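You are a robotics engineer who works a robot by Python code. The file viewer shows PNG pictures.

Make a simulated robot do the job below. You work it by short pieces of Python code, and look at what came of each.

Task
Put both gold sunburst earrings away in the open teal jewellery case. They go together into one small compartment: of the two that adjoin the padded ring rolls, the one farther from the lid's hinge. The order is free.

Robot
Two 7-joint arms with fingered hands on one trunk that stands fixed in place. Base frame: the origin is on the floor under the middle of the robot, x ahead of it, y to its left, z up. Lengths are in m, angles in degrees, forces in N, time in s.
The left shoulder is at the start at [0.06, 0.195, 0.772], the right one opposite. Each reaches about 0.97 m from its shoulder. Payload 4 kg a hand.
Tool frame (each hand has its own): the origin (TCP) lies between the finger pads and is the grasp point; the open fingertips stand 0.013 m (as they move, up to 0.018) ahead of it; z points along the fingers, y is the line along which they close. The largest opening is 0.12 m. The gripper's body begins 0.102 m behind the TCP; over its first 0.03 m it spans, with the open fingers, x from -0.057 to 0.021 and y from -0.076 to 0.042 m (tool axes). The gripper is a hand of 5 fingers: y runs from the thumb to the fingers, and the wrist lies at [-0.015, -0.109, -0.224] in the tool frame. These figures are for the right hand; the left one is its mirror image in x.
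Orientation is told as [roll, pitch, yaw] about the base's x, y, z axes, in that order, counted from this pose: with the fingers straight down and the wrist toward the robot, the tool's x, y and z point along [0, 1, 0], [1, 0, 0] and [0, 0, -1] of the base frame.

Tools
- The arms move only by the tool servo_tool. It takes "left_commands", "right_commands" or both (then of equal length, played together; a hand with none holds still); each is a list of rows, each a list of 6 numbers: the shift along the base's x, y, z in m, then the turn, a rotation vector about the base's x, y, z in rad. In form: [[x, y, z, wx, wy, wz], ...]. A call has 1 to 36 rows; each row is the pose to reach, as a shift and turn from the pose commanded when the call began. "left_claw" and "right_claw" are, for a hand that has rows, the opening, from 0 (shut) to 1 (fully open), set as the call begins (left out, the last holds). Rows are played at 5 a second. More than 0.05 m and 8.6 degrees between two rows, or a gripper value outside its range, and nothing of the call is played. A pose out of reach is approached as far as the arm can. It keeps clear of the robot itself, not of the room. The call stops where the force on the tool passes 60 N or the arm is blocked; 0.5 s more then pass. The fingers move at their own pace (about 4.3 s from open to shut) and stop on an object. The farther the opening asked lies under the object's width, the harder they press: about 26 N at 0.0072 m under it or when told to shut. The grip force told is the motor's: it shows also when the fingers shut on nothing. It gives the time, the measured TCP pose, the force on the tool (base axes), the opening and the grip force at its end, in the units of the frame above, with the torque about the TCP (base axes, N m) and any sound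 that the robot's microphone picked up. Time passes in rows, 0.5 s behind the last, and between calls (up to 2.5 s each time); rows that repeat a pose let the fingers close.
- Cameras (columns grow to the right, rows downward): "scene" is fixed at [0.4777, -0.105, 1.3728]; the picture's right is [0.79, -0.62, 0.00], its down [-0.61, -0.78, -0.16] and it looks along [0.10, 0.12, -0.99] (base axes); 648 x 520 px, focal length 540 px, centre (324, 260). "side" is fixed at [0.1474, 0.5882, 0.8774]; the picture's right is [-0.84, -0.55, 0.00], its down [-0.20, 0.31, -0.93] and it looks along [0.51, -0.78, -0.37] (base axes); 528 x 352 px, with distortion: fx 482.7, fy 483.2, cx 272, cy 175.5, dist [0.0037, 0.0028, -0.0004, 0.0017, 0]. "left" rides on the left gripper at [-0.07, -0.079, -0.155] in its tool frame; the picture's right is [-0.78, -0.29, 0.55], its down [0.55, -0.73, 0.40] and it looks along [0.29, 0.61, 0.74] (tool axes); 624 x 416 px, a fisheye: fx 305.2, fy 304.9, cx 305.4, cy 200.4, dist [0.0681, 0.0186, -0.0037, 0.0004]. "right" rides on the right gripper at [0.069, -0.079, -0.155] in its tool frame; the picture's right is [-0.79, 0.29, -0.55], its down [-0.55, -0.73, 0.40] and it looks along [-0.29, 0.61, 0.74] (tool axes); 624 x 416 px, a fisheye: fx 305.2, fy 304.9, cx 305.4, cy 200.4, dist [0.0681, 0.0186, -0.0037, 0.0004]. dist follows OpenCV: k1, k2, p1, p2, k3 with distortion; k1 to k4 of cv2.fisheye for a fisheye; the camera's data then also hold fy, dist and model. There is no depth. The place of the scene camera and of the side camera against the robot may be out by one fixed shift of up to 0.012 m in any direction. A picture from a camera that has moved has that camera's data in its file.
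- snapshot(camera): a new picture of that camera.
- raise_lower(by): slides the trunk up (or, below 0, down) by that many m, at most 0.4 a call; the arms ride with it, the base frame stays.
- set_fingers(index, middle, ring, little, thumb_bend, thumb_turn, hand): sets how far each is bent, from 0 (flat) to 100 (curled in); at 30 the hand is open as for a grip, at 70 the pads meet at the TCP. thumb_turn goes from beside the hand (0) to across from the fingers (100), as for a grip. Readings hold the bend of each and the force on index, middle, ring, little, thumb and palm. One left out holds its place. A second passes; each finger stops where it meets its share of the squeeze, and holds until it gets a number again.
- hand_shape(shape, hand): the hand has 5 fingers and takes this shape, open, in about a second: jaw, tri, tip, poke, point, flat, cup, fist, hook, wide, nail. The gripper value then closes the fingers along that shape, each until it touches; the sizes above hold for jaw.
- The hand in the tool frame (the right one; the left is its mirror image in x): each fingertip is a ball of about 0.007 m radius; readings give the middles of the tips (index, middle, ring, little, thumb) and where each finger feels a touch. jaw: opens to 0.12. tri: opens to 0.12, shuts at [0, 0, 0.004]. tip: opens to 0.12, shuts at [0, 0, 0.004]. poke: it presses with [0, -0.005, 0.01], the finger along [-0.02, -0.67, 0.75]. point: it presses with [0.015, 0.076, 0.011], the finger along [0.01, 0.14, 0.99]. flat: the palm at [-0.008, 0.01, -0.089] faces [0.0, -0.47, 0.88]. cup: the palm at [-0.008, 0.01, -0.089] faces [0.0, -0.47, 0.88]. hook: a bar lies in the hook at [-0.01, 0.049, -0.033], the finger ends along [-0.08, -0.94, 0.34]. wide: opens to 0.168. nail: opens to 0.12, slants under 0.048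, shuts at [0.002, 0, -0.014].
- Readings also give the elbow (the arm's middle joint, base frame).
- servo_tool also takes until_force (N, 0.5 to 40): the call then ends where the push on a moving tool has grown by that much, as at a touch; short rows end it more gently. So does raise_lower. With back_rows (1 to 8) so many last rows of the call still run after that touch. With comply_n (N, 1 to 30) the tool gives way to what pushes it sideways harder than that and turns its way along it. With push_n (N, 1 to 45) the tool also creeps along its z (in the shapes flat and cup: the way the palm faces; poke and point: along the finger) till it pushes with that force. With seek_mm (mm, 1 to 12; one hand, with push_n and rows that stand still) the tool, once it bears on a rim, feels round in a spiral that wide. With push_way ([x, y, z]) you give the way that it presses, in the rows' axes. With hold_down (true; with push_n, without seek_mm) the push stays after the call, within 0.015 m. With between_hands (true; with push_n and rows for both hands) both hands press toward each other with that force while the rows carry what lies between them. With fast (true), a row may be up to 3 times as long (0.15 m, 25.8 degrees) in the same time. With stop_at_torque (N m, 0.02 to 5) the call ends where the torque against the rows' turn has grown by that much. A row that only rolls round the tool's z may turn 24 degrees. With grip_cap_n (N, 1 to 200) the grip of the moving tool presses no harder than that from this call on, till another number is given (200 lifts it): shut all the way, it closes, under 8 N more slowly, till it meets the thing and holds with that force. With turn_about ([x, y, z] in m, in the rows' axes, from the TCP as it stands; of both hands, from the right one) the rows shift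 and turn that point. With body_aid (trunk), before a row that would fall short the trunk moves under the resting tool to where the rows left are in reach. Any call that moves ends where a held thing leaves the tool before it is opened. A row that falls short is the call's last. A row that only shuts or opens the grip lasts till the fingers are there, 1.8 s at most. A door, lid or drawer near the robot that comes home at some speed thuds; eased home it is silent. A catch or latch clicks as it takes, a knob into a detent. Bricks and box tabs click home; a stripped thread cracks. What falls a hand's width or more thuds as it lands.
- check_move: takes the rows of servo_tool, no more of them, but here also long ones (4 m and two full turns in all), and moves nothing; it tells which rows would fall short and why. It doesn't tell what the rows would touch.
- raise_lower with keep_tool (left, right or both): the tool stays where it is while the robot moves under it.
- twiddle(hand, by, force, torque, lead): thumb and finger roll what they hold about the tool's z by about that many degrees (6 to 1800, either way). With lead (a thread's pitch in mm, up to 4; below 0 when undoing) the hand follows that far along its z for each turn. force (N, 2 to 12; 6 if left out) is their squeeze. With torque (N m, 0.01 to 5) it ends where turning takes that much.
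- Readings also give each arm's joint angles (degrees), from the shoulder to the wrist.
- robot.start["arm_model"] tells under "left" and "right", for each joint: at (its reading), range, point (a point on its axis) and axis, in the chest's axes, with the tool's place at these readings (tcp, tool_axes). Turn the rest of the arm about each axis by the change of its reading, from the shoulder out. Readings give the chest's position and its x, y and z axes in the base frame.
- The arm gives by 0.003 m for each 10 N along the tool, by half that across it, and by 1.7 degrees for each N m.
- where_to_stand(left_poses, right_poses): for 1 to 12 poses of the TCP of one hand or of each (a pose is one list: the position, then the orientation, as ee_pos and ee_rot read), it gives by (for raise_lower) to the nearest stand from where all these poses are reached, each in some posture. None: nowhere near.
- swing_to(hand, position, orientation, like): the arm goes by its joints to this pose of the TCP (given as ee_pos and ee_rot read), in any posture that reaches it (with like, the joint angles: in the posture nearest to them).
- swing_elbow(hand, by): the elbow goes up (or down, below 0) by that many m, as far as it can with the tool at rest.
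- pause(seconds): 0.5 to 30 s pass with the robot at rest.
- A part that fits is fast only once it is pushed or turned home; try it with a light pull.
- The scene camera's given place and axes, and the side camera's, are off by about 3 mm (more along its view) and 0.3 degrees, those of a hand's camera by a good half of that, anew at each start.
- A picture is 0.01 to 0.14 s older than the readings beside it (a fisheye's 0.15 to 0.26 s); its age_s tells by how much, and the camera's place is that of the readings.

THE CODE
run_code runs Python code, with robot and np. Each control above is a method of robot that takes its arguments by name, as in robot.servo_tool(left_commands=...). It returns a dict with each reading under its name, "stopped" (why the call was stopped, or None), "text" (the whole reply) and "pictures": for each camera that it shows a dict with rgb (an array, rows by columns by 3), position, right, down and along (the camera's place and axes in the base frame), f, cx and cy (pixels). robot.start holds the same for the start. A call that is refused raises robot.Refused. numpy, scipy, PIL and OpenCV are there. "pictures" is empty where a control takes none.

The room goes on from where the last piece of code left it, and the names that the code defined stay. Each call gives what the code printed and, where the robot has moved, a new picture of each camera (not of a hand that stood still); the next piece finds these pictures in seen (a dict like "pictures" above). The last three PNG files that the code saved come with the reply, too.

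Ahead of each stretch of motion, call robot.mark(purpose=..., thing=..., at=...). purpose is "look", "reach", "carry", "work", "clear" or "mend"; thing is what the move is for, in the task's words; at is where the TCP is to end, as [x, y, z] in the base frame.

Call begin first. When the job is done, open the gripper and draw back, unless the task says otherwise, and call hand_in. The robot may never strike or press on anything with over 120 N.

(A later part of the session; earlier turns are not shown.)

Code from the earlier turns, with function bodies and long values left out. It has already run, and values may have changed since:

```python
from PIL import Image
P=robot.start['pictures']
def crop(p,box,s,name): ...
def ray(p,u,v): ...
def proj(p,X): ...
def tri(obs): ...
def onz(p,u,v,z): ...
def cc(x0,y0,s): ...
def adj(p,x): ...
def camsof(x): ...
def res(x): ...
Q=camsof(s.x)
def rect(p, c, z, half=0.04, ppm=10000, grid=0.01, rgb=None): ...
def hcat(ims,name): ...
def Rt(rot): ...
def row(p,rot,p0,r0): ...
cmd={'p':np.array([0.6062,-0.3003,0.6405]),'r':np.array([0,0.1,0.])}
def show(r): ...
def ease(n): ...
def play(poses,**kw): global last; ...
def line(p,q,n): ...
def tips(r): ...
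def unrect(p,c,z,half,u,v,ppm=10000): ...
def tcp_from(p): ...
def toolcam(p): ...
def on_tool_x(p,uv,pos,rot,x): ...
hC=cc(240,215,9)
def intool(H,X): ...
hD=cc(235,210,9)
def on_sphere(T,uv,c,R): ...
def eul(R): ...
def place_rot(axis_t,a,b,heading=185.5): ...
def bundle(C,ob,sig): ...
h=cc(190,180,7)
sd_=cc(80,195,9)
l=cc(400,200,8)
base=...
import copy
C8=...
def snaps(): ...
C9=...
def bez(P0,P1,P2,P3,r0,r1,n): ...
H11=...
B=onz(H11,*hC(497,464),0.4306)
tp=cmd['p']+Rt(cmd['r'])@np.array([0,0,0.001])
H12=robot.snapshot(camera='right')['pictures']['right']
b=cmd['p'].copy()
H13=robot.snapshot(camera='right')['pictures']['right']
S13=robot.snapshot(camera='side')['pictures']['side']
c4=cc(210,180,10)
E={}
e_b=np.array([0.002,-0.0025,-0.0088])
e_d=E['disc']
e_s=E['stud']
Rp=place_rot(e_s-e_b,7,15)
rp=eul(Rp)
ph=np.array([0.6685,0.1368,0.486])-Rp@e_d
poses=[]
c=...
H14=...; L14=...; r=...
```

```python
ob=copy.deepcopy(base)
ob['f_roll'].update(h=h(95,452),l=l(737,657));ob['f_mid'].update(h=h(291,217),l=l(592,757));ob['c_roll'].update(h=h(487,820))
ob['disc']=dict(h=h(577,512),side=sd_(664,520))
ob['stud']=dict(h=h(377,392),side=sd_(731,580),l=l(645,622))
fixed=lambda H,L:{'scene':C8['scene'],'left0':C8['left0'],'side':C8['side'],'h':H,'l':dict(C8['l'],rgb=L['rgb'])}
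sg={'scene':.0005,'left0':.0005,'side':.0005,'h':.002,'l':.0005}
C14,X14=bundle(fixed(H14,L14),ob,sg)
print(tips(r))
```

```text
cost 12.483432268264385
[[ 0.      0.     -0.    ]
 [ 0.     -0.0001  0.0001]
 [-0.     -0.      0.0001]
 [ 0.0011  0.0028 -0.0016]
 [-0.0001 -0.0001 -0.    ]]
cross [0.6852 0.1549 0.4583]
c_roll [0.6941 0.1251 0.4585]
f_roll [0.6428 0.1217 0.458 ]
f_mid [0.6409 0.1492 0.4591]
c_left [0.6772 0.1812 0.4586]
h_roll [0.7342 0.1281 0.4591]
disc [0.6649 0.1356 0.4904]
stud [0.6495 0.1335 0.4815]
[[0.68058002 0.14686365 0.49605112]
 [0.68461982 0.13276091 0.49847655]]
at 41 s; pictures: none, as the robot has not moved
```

```python
r=play(line(cmd['p']+[0.0005,0.0008,-0.030],cmd['r'],7),until_force=2.5)
H15,S15,L15=snaps();print(tcp_from(H15))
crop(H15,(190,180,350,330),7,'a.png');crop(S15,(80,195,200,305),9,'b.png')
rect(dict(C9['l'],rgb=L15['rgb']),(0.668,0.138),0.458,0.035).save('c.png')
```

```text
stopped: None t 42.9
  right_ee_pos [0.688, 0.1427, 0.4537]
  right_ee_rot [-15.0, 6.9, 101.0]
  right_contact_force [0.4, 0.5, -0.9]
  right_wrist_torque [-0.05, -0.02, -0.03]
  right_grip_width 0.0011
  right_gripper_force 3.5
  right_shape nail
  right_bend [75.0, 97.0, 99.0, 100.0, 55.0, 100.0]
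  right_finger forces [2.5, 0.1, 0.0, 0.0, 2.8, 0.0]
  right_fingertips [[0.0017, 0.0052, -0.0145], [-0.0079, -0.0064, -0.0637], [-0.0237, -0.0082, -0.0747], [-0.0366, -0.0091, -0.0805], [0.0013, -0.0098, -0.0138]]
  right_touch [[0.0011, 0.0001, -0.0086], None, None, None, [0.0019, -0.0052, -0.0098]]
  right_joint angles [-22.1, 73.5, -14.3, 68.3, -137.4, -35.8, 56.8]
  right_elbow [0.3854, -0.1031, 0.8761]
["right joints allow a turn about the tool's z of: [180.0, -30.0]"]
(array([0.68819979, 0.14328918, 0.4540639 ]), array([-15.05745448,   6.79026909, 100.97722499]))
at 43 s; pictures: scene, right, side, a.png, b.png, c.png
```

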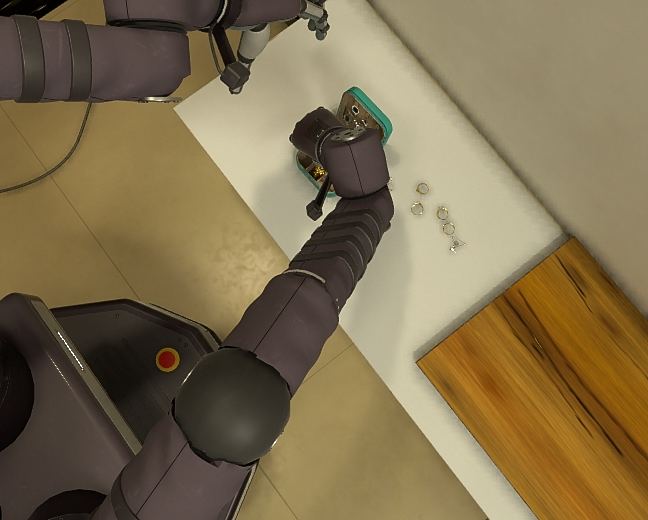

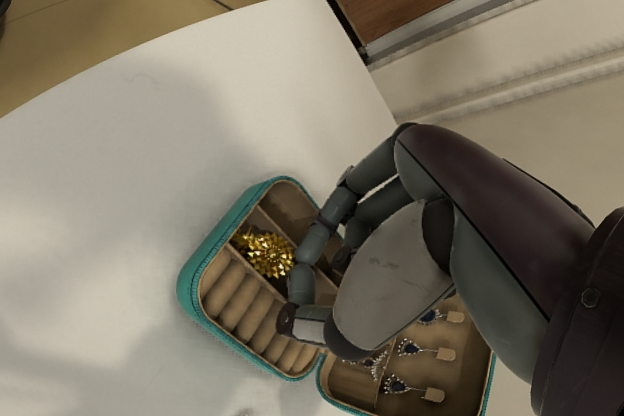

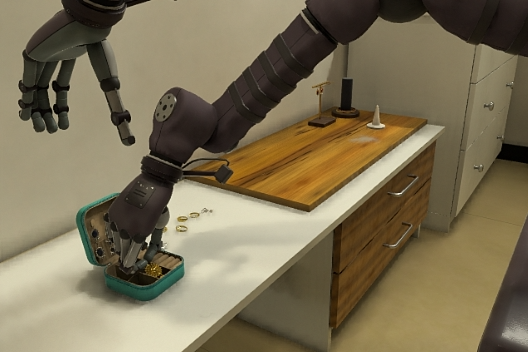

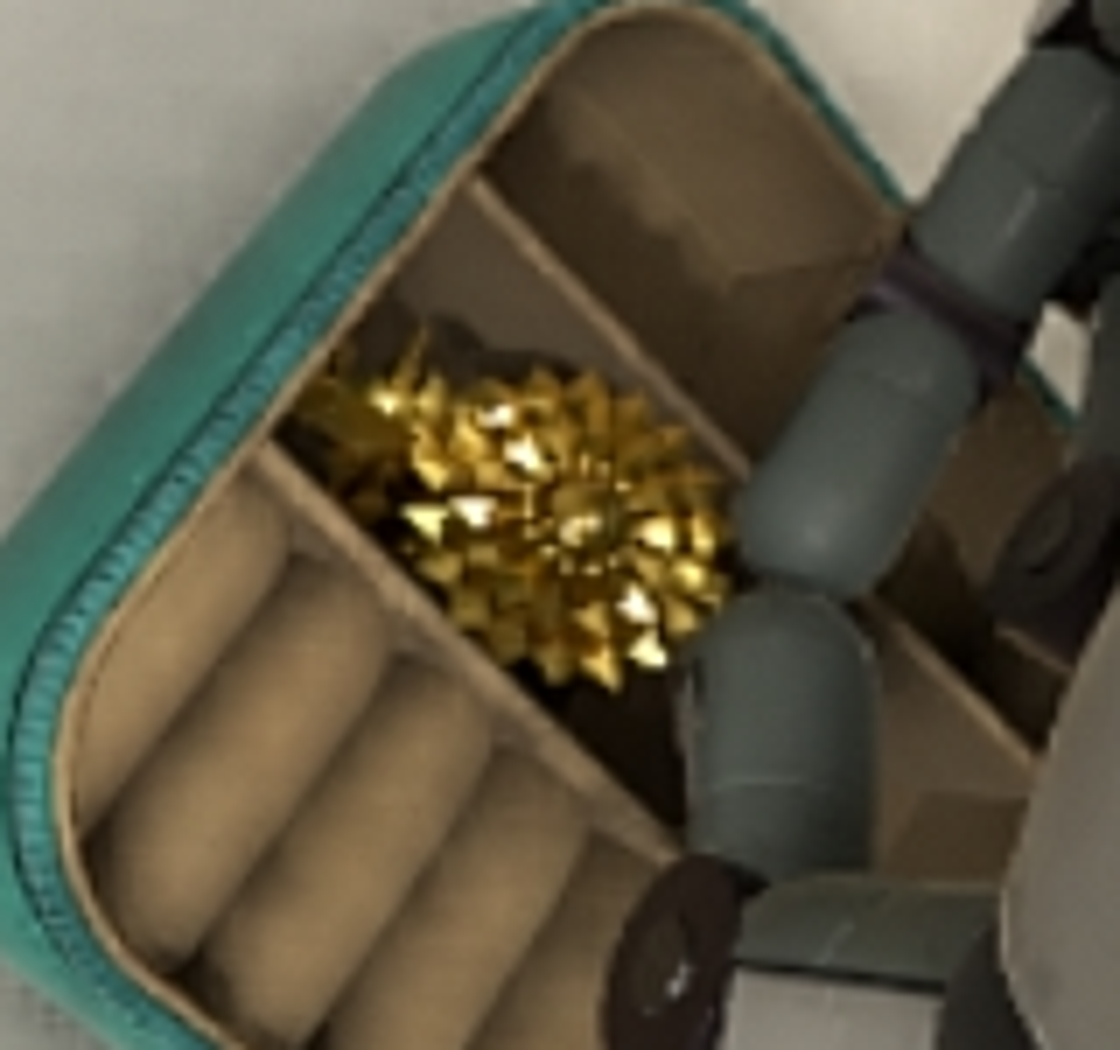

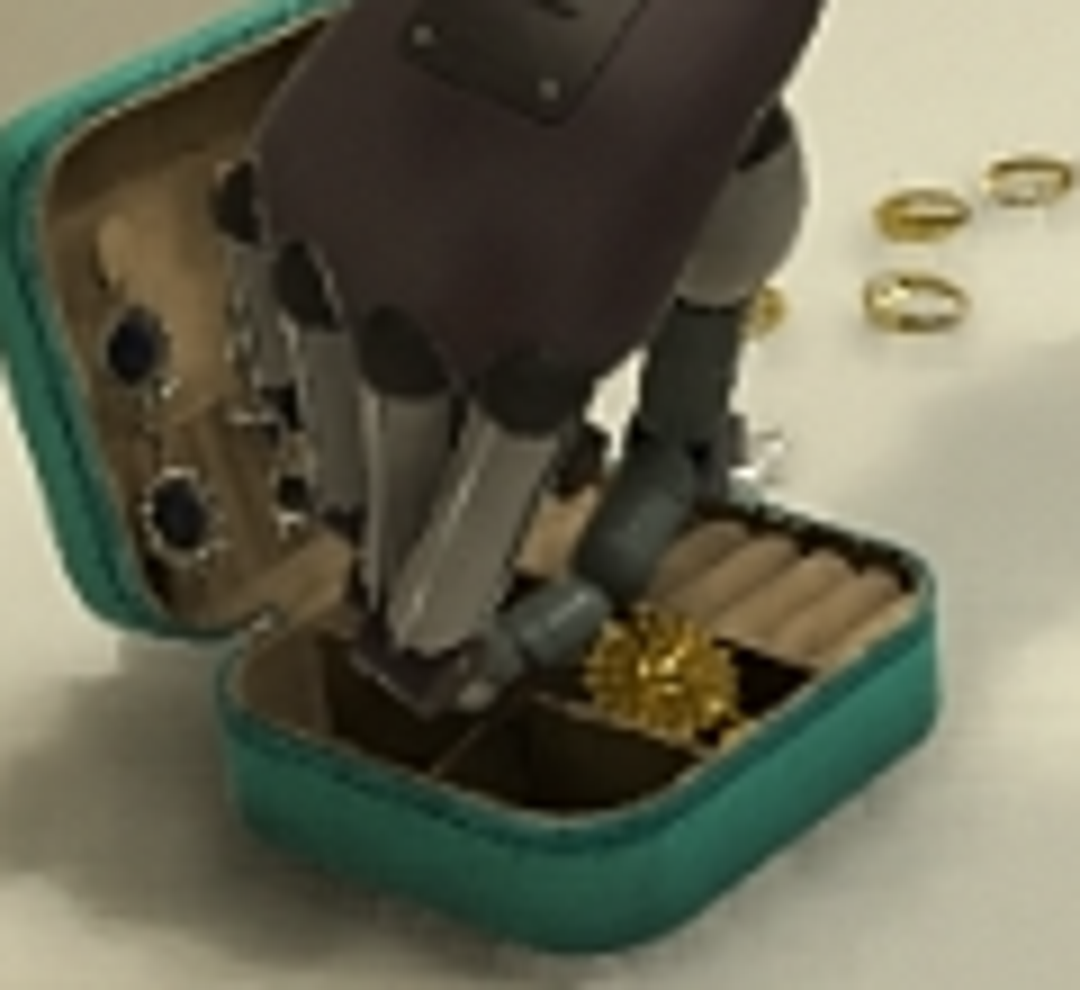

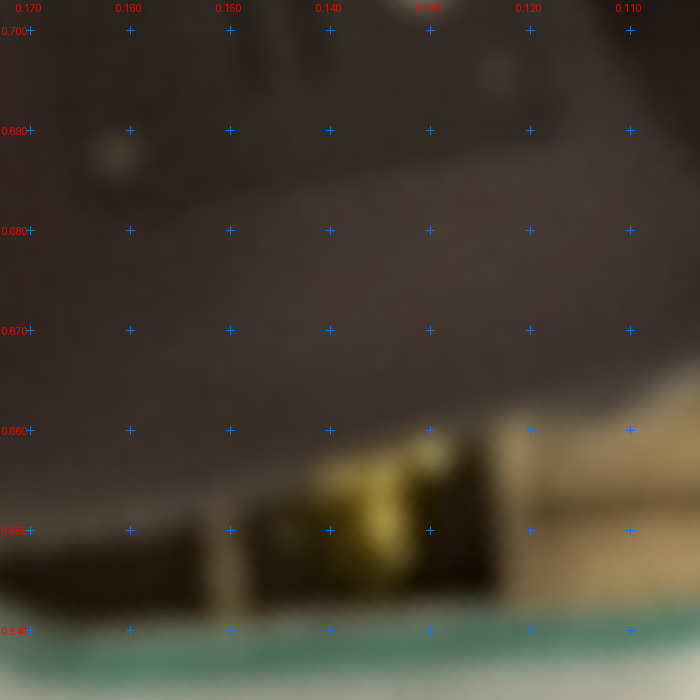

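```python
robot.mark(purpose='clear',thing='second gold sunburst earring',at=[0.688,0.143,0.458])
b=cmd['p'].copy()
r=play([(b,cmd['r']),(b,cmd['r']),(b+[0,0,0.003],cmd['r'])],right_claw=0.016/0.12)
H16,S16,L16=snaps()
crop(H16,(190,180,350,330),7,'a.png');crop(S16,(80,195,200,305),9,'b.png')
```

```text
stopped: None t 44.5
  right_ee_pos [0.6881, 0.1436, 0.4566]
  right_ee_rot [-15.1, 6.9, 101.0]
  right_contact_force [-0.3, 0.4, 0.1]
  right_wrist_torque [0.01, 0.02, 0.02]
  right_grip_width 0.0167
  right_gripper_force 0.1
  right_shape nail
  right_bend [72.0, 93.0, 95.0, 96.0, 53.0, 100.0]
  right_finger forces [0.0, 0.0, 0.0, 0.0, 0.0, 0.0]
  right_fingertips [[0.0017, 0.0155, -0.0127], [-0.0085, -0.0072, -0.0555], [-0.0238, -0.0103, -0.0656], [-0.0361, -0.0111, -0.0734], [0.0008, -0.0153, -0.0138]]
  right_joint angles [-22.3, 73.1, -14.2, 68.8, -137.4, -35.8, 56.8]
  right_elbow [0.3835, -0.1023, 0.8757]
["right joints allow a turn about the tool's z of: [180.0, -30.0]"]
at 44 s; pictures: scene, right, side, a.png, b.png
```

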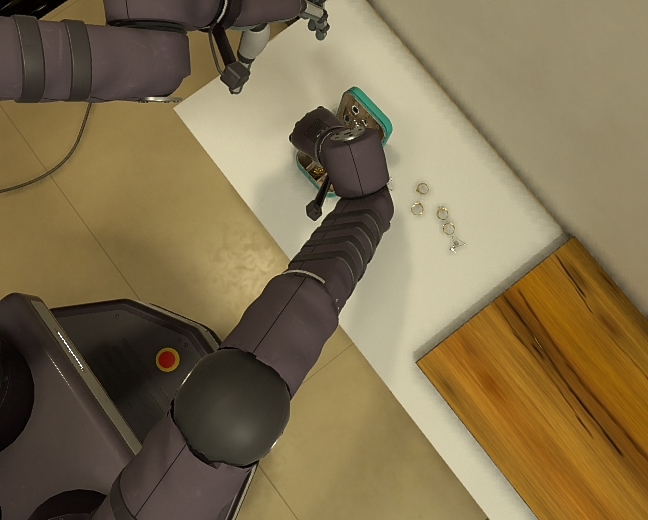

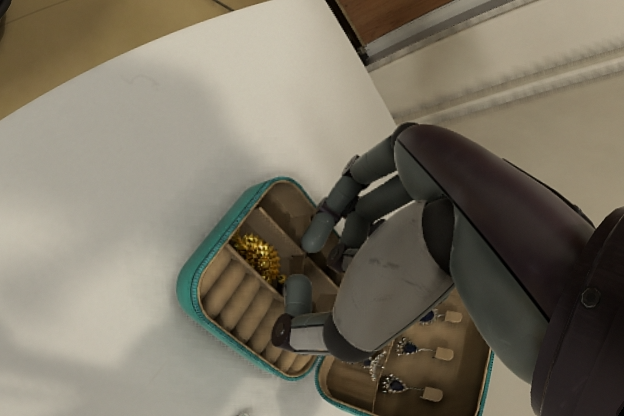

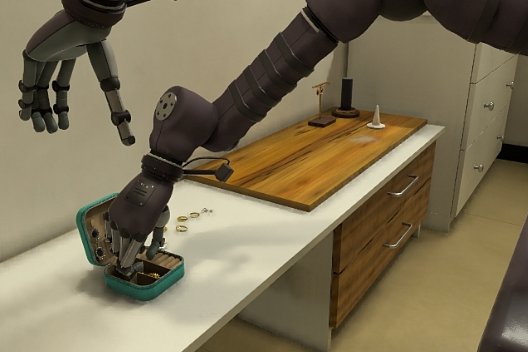

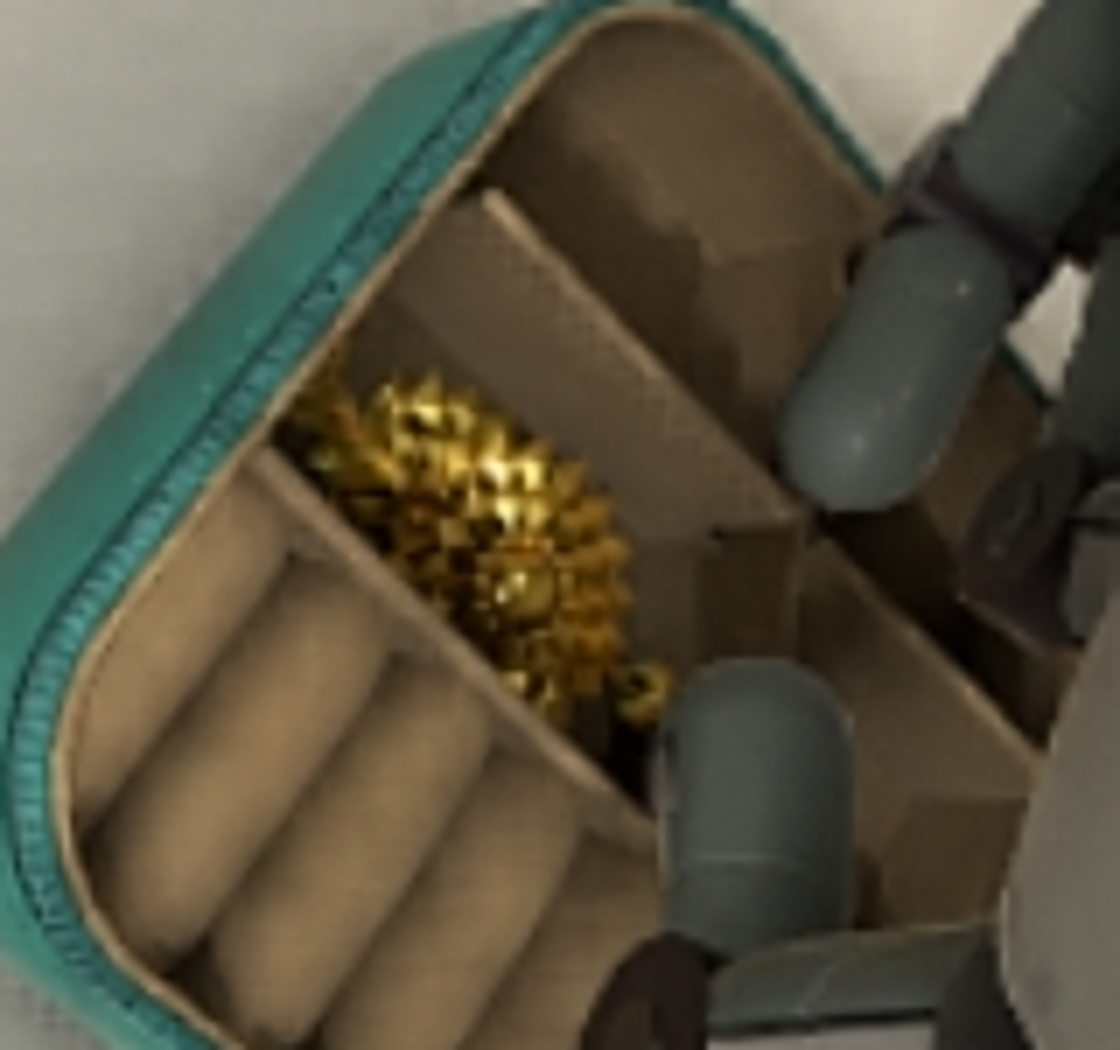

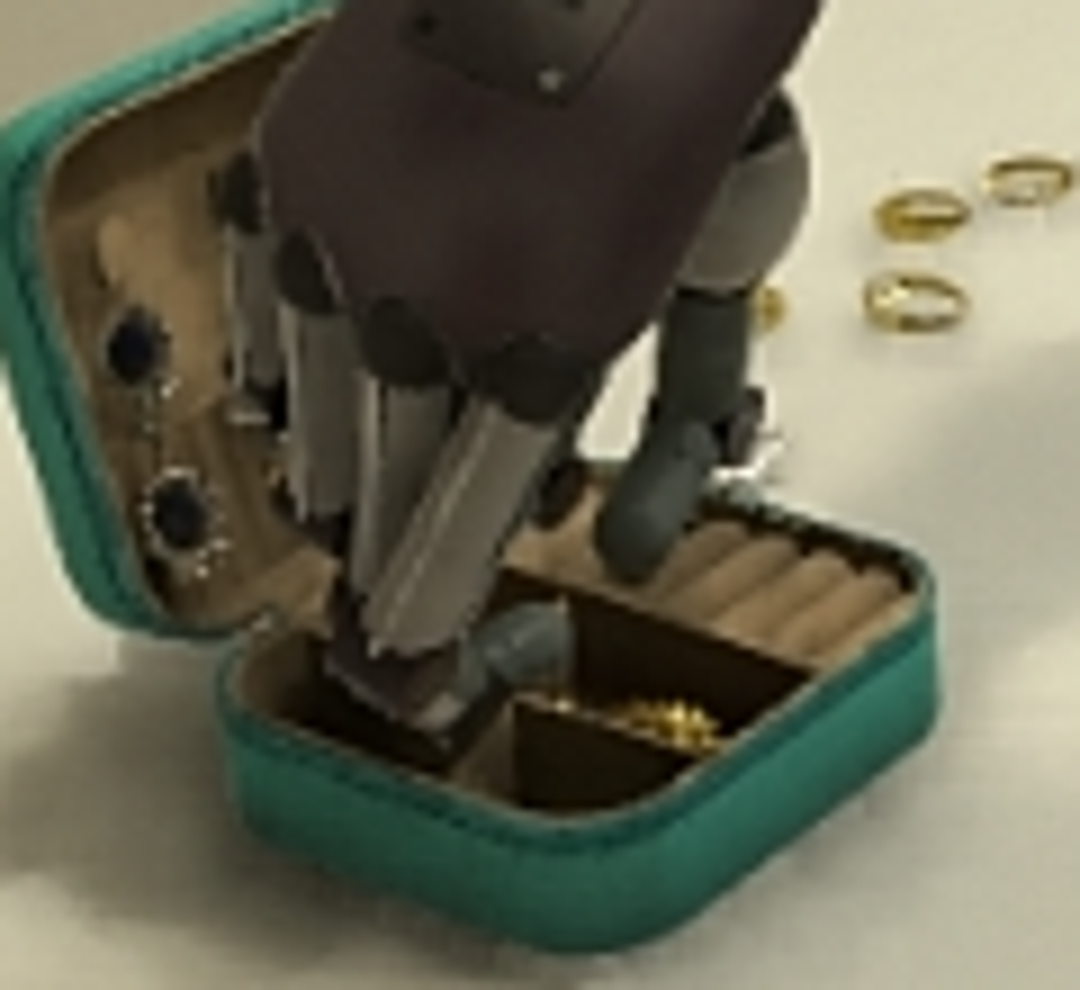

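```python
end=np.array([0.585,-0.06,0.62])
robot.mark(purpose='clear',thing='teal jewellery case',at=end.tolist())
b=cmd['p'].copy()
r=play([(b+[0,0,z],cmd['r']) for z in(0.006,0.018,0.035)])
H17=robot.snapshot(camera='right')['pictures']['right']
poses=bez(cmd['p'],cmd['p']+[-0.02,-0.03,0.04],end+[0.02,0.06,-0.03],end,cmd['r'],[0,0,55],18)
c=robot.check_move(right_commands=[[float(a) for a in row(p,q,cmd['p'],cmd['r'])] for p,q in poses])['text'];print(c)
crop(H17,(160,180,350,370),6,'a.png')
crop(robot.snapshot(camera='side')['pictures']['side'],(80,195,200,305),9,'b.png')
```

```text
stopped: None t 45.7
  right_ee_pos [0.686, 0.1441, 0.4913]
  right_ee_rot [-15.0, 6.9, 101.0]
  right_contact_force [-0.6, 0.0, 0.5]
  right_wrist_torque [0.02, 0.0, 0.03]
  right_grip_width 0.0167
  right_gripper_force 0.1
  right_shape nail
  right_bend [72.0, 93.0, 95.0, 96.0, 53.0, 100.0]
  right_finger forces [0.0, 0.1, 0.0, 0.1, 0.0, 0.1]
  right_fingertips [[0.0017, 0.0155, -0.0127], [-0.0085, -0.0072, -0.0555], [-0.0238, -0.0103, -0.0656], [-0.0361, -0.0111, -0.0734], [0.0008, -0.0153, -0.0138]]
  right_joint angles [-24.5, 69.7, -16.2, 69.9, -137.6, -38.2, 58.8]
  right_elbow [0.3759, -0.1002, 0.9013]
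["right joints allow a turn about the tool's z of: [150.0, -30.0]"]
every row is in reach
right fingertips at the last pose, as now bent (base frame): [[0.591, -0.046, 0.631], [0.586, -0.071, 0.674], [0.598, -0.081, 0.684], [0.608, -0.09, 0.692], [0.574, -0.072, 0.632]]
at 46 s; pictures: scene, right, side, a.png, b.png
```

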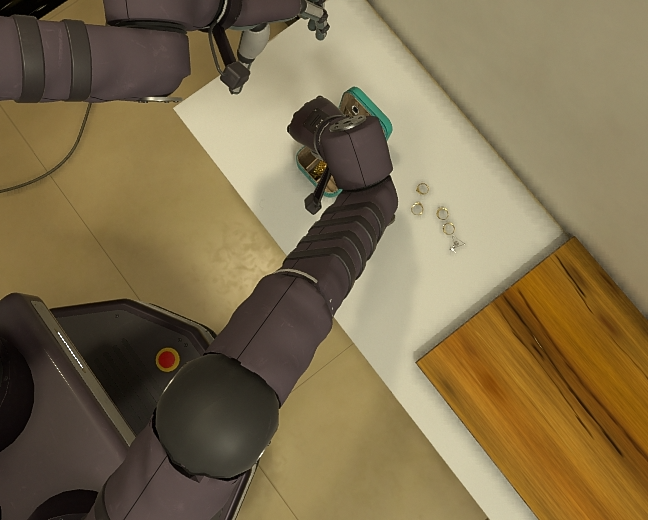

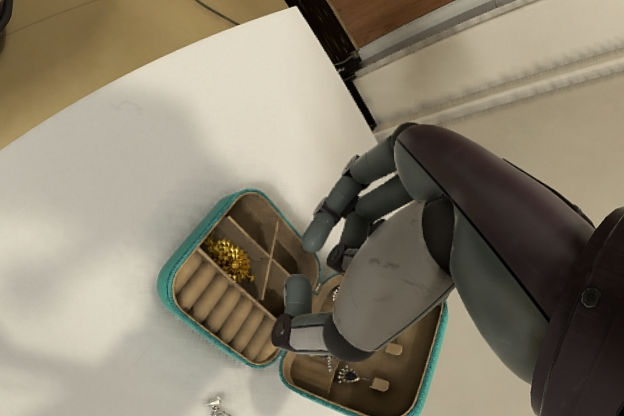

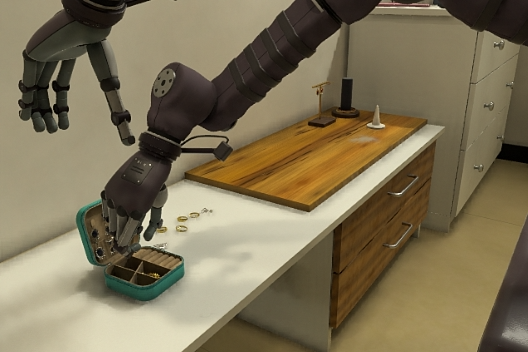

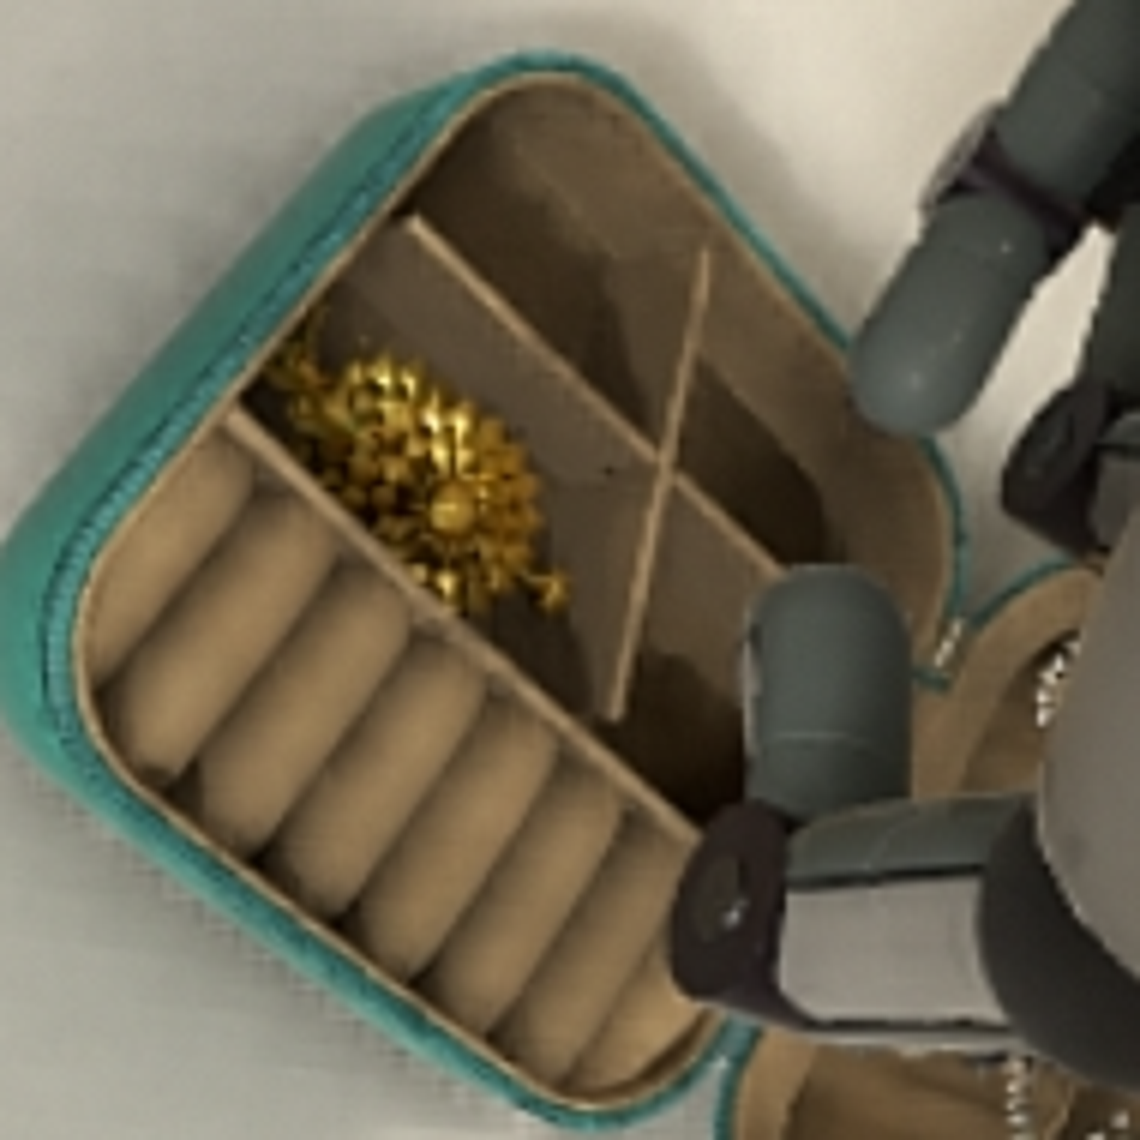

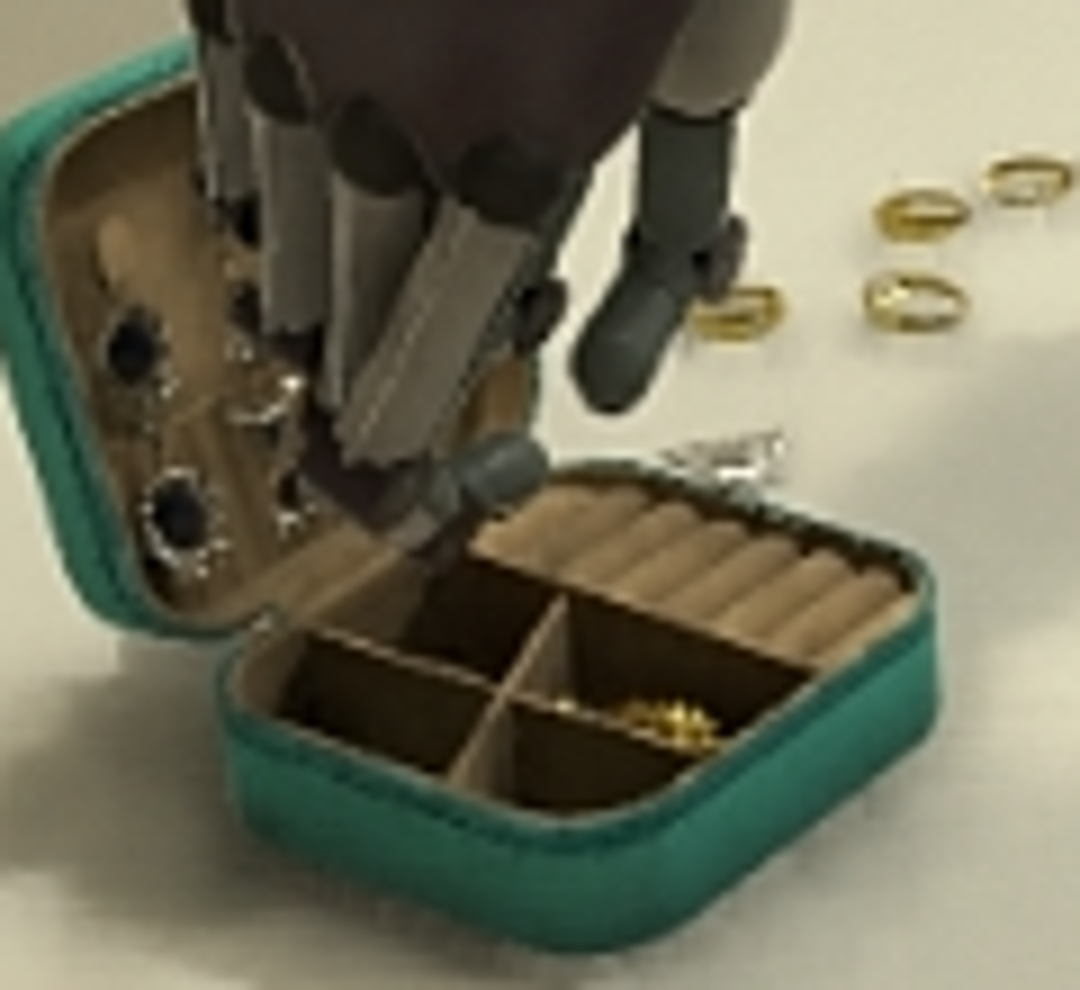

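```python
h2=cc(160,180,6)
ob=copy.deepcopy(base)
ob['f_roll'].update(h=h2(225,410))
ob['n_cross']=dict(h=h2(667,470),side=sd_(503,693))
ob['n_roll']=dict(h=h2(616,718),side=sd_(563,596))
ob['n_left']=dict(h=h2(707,248),side=sd_(448,782))
ob['bead2']=dict(h=h2(551,593),side=sd_(565,709))
C17,X17=bundle({k:v for k,v in fixed(H17,L16).items() if k!='l'},ob,sg)
ang=lambda a,b:np.degrees(np.arctan2(*(b-a)[[1,0]]))
print('divider before',ang(X17['c_roll'],X17['c_left']),'now',ang(X17['n_roll'],X17['n_left']))
hcat([rect(C14['h'],(0.675,0.145),0.4575,0.045,ppm=8000),rect(C17['h'],(0.675,0.145),0.4575,0.045,ppm=8000)],'a.png')
```

```text
cost 7.273255349912712
[[ 0.     -0.     -0.    ]
 [ 0.0001 -0.0001  0.    ]
 [-0.     -0.      0.    ]
 [-0.0007  0.0027 -0.0008]]
cross [0.6855 0.1545 0.4575]
c_roll [0.6941 0.125  0.4579]
f_roll [0.6427 0.1212 0.4575]
f_mid [0.6416 0.1484 0.4575]
c_left [0.6775 0.1809 0.4578]
h_roll [0.7346 0.1277 0.4583]
n_cross [0.6869 0.156  0.4576]
n_roll [0.7003 0.1293 0.4591]
n_left [0.6729 0.1802 0.4574]
bead2 [0.6915 0.1399 0.4444]
divider before 106.50284043264799 now 118.2791301097681
at 46 s; pictures: a.png
```

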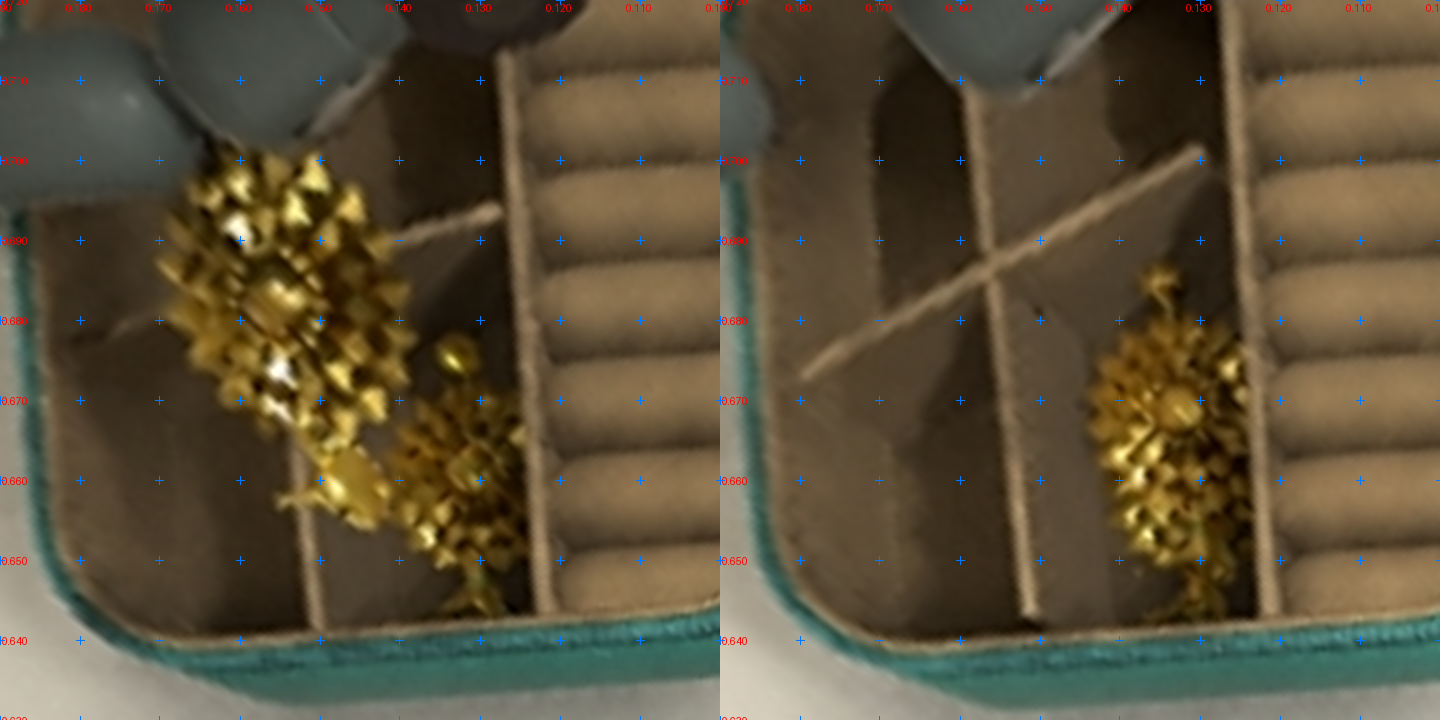

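```python
r=play(poses,right_claw=1.0)
F={c:robot.snapshot(camera=c)['pictures'][c] for c in('scene','left')}
hcat([Image.fromarray(H['rgb']).crop((285,75,475,265)).resize((760,760),Image.BICUBIC) for H in (P['scene'],F['scene'])],'a.png')
crop(F['left'],(400,200,530,320),8,'b.png')
```

```text
stopped: None t 49.7
  right_ee_pos [0.5837, -0.0597, 0.6162]
  right_ee_rot [-0.1, 0.0, 55.2]
  right_contact_force [-0.1, 0.4, -0.3]
  right_wrist_torque [0.02, 0.01, -0.02]
  right_grip_width 0.1122
  right_gripper_force 0.0
  right_shape nail
  right_bend [30.0, 93.0, 95.0, 96.0, 34.0, 97.0]
  right_finger forces [0.0, 0.0, 0.0, 0.1, 0.0, 0.0]
  right_fingertips [[-0.0006, 0.0673, 0.0047], [-0.0085, -0.0072, -0.0555], [-0.0238, -0.0103, -0.0656], [-0.0361, -0.0111, -0.0734], [-0.0003, -0.0675, 0.0013]]
  right_joint angles [-17.6, 28.6, -18.0, 117.5, -125.2, -22.5, 75.1]
  right_elbow [0.253, -0.2495, 1.0648]
["right joints allow a turn about the tool's z of: [220.0, -290.0]"]
at 51 s; pictures: scene, right, side, a.png, b.png
```

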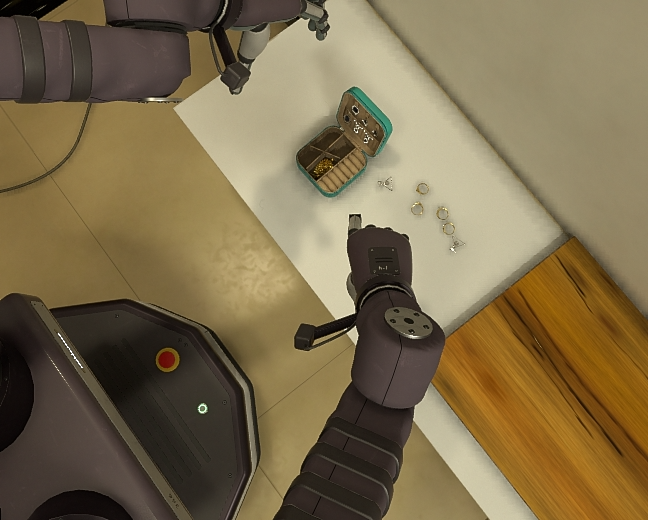

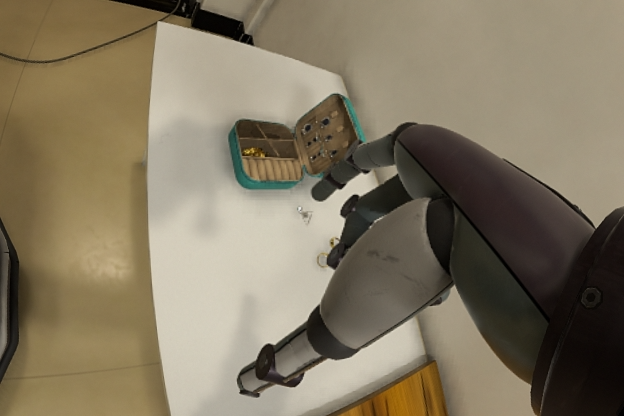

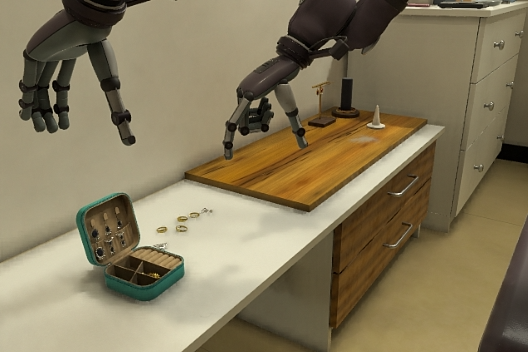

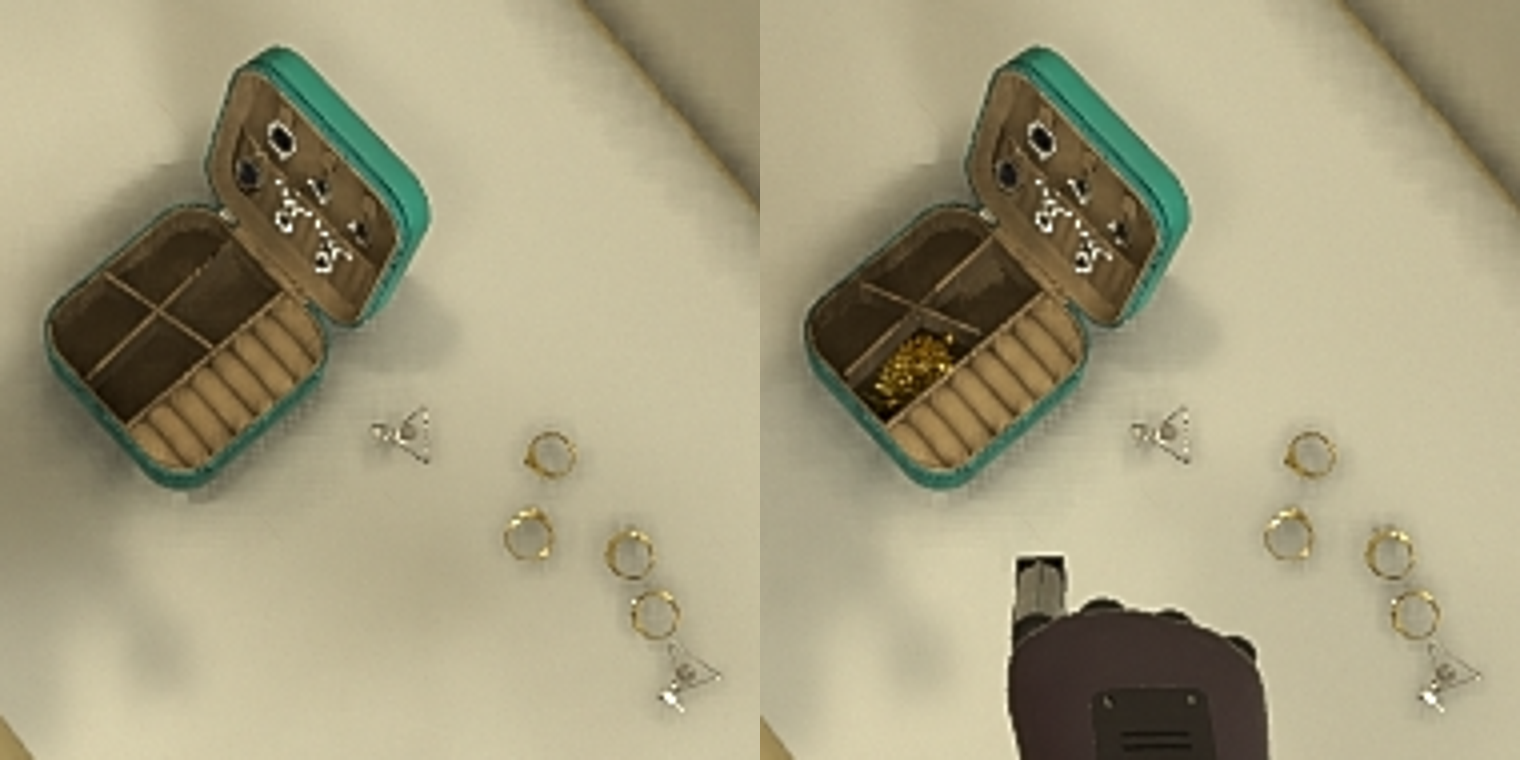

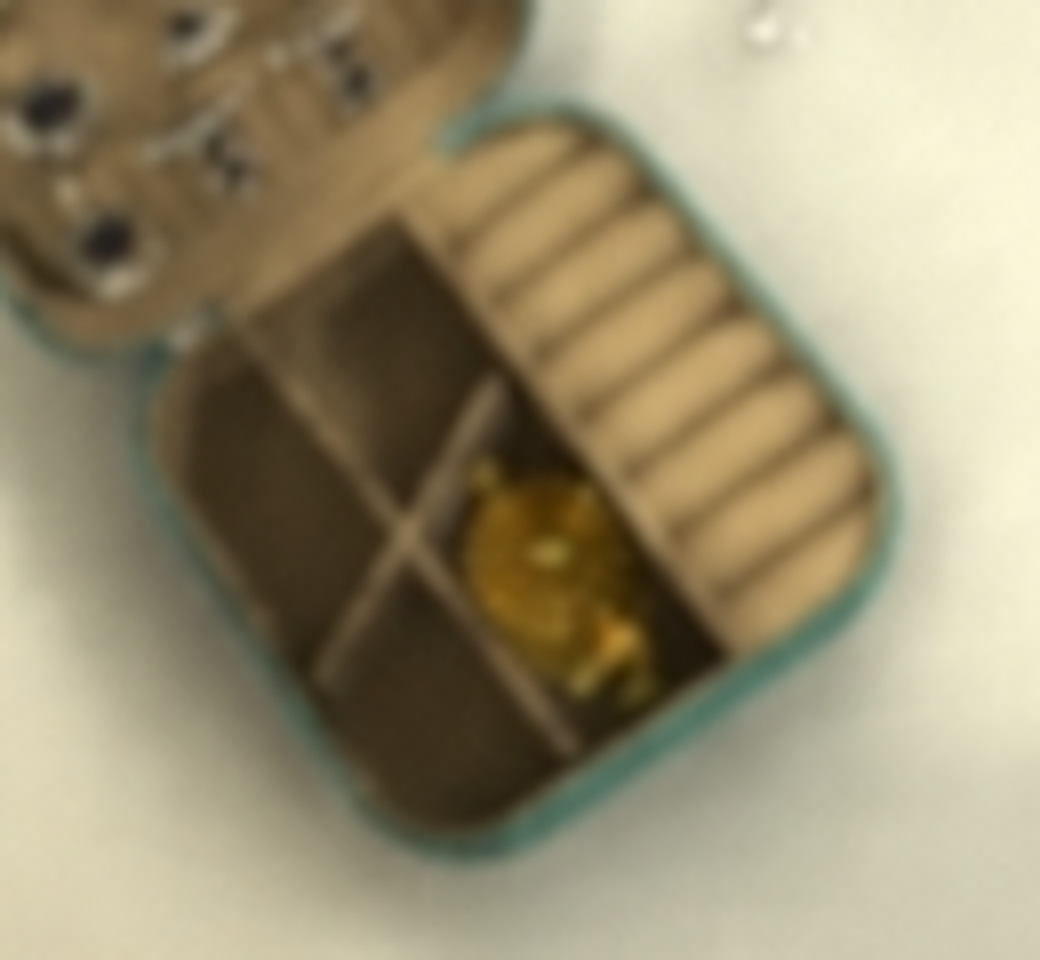

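Request:
hand_in()

```text
Handed in.
```

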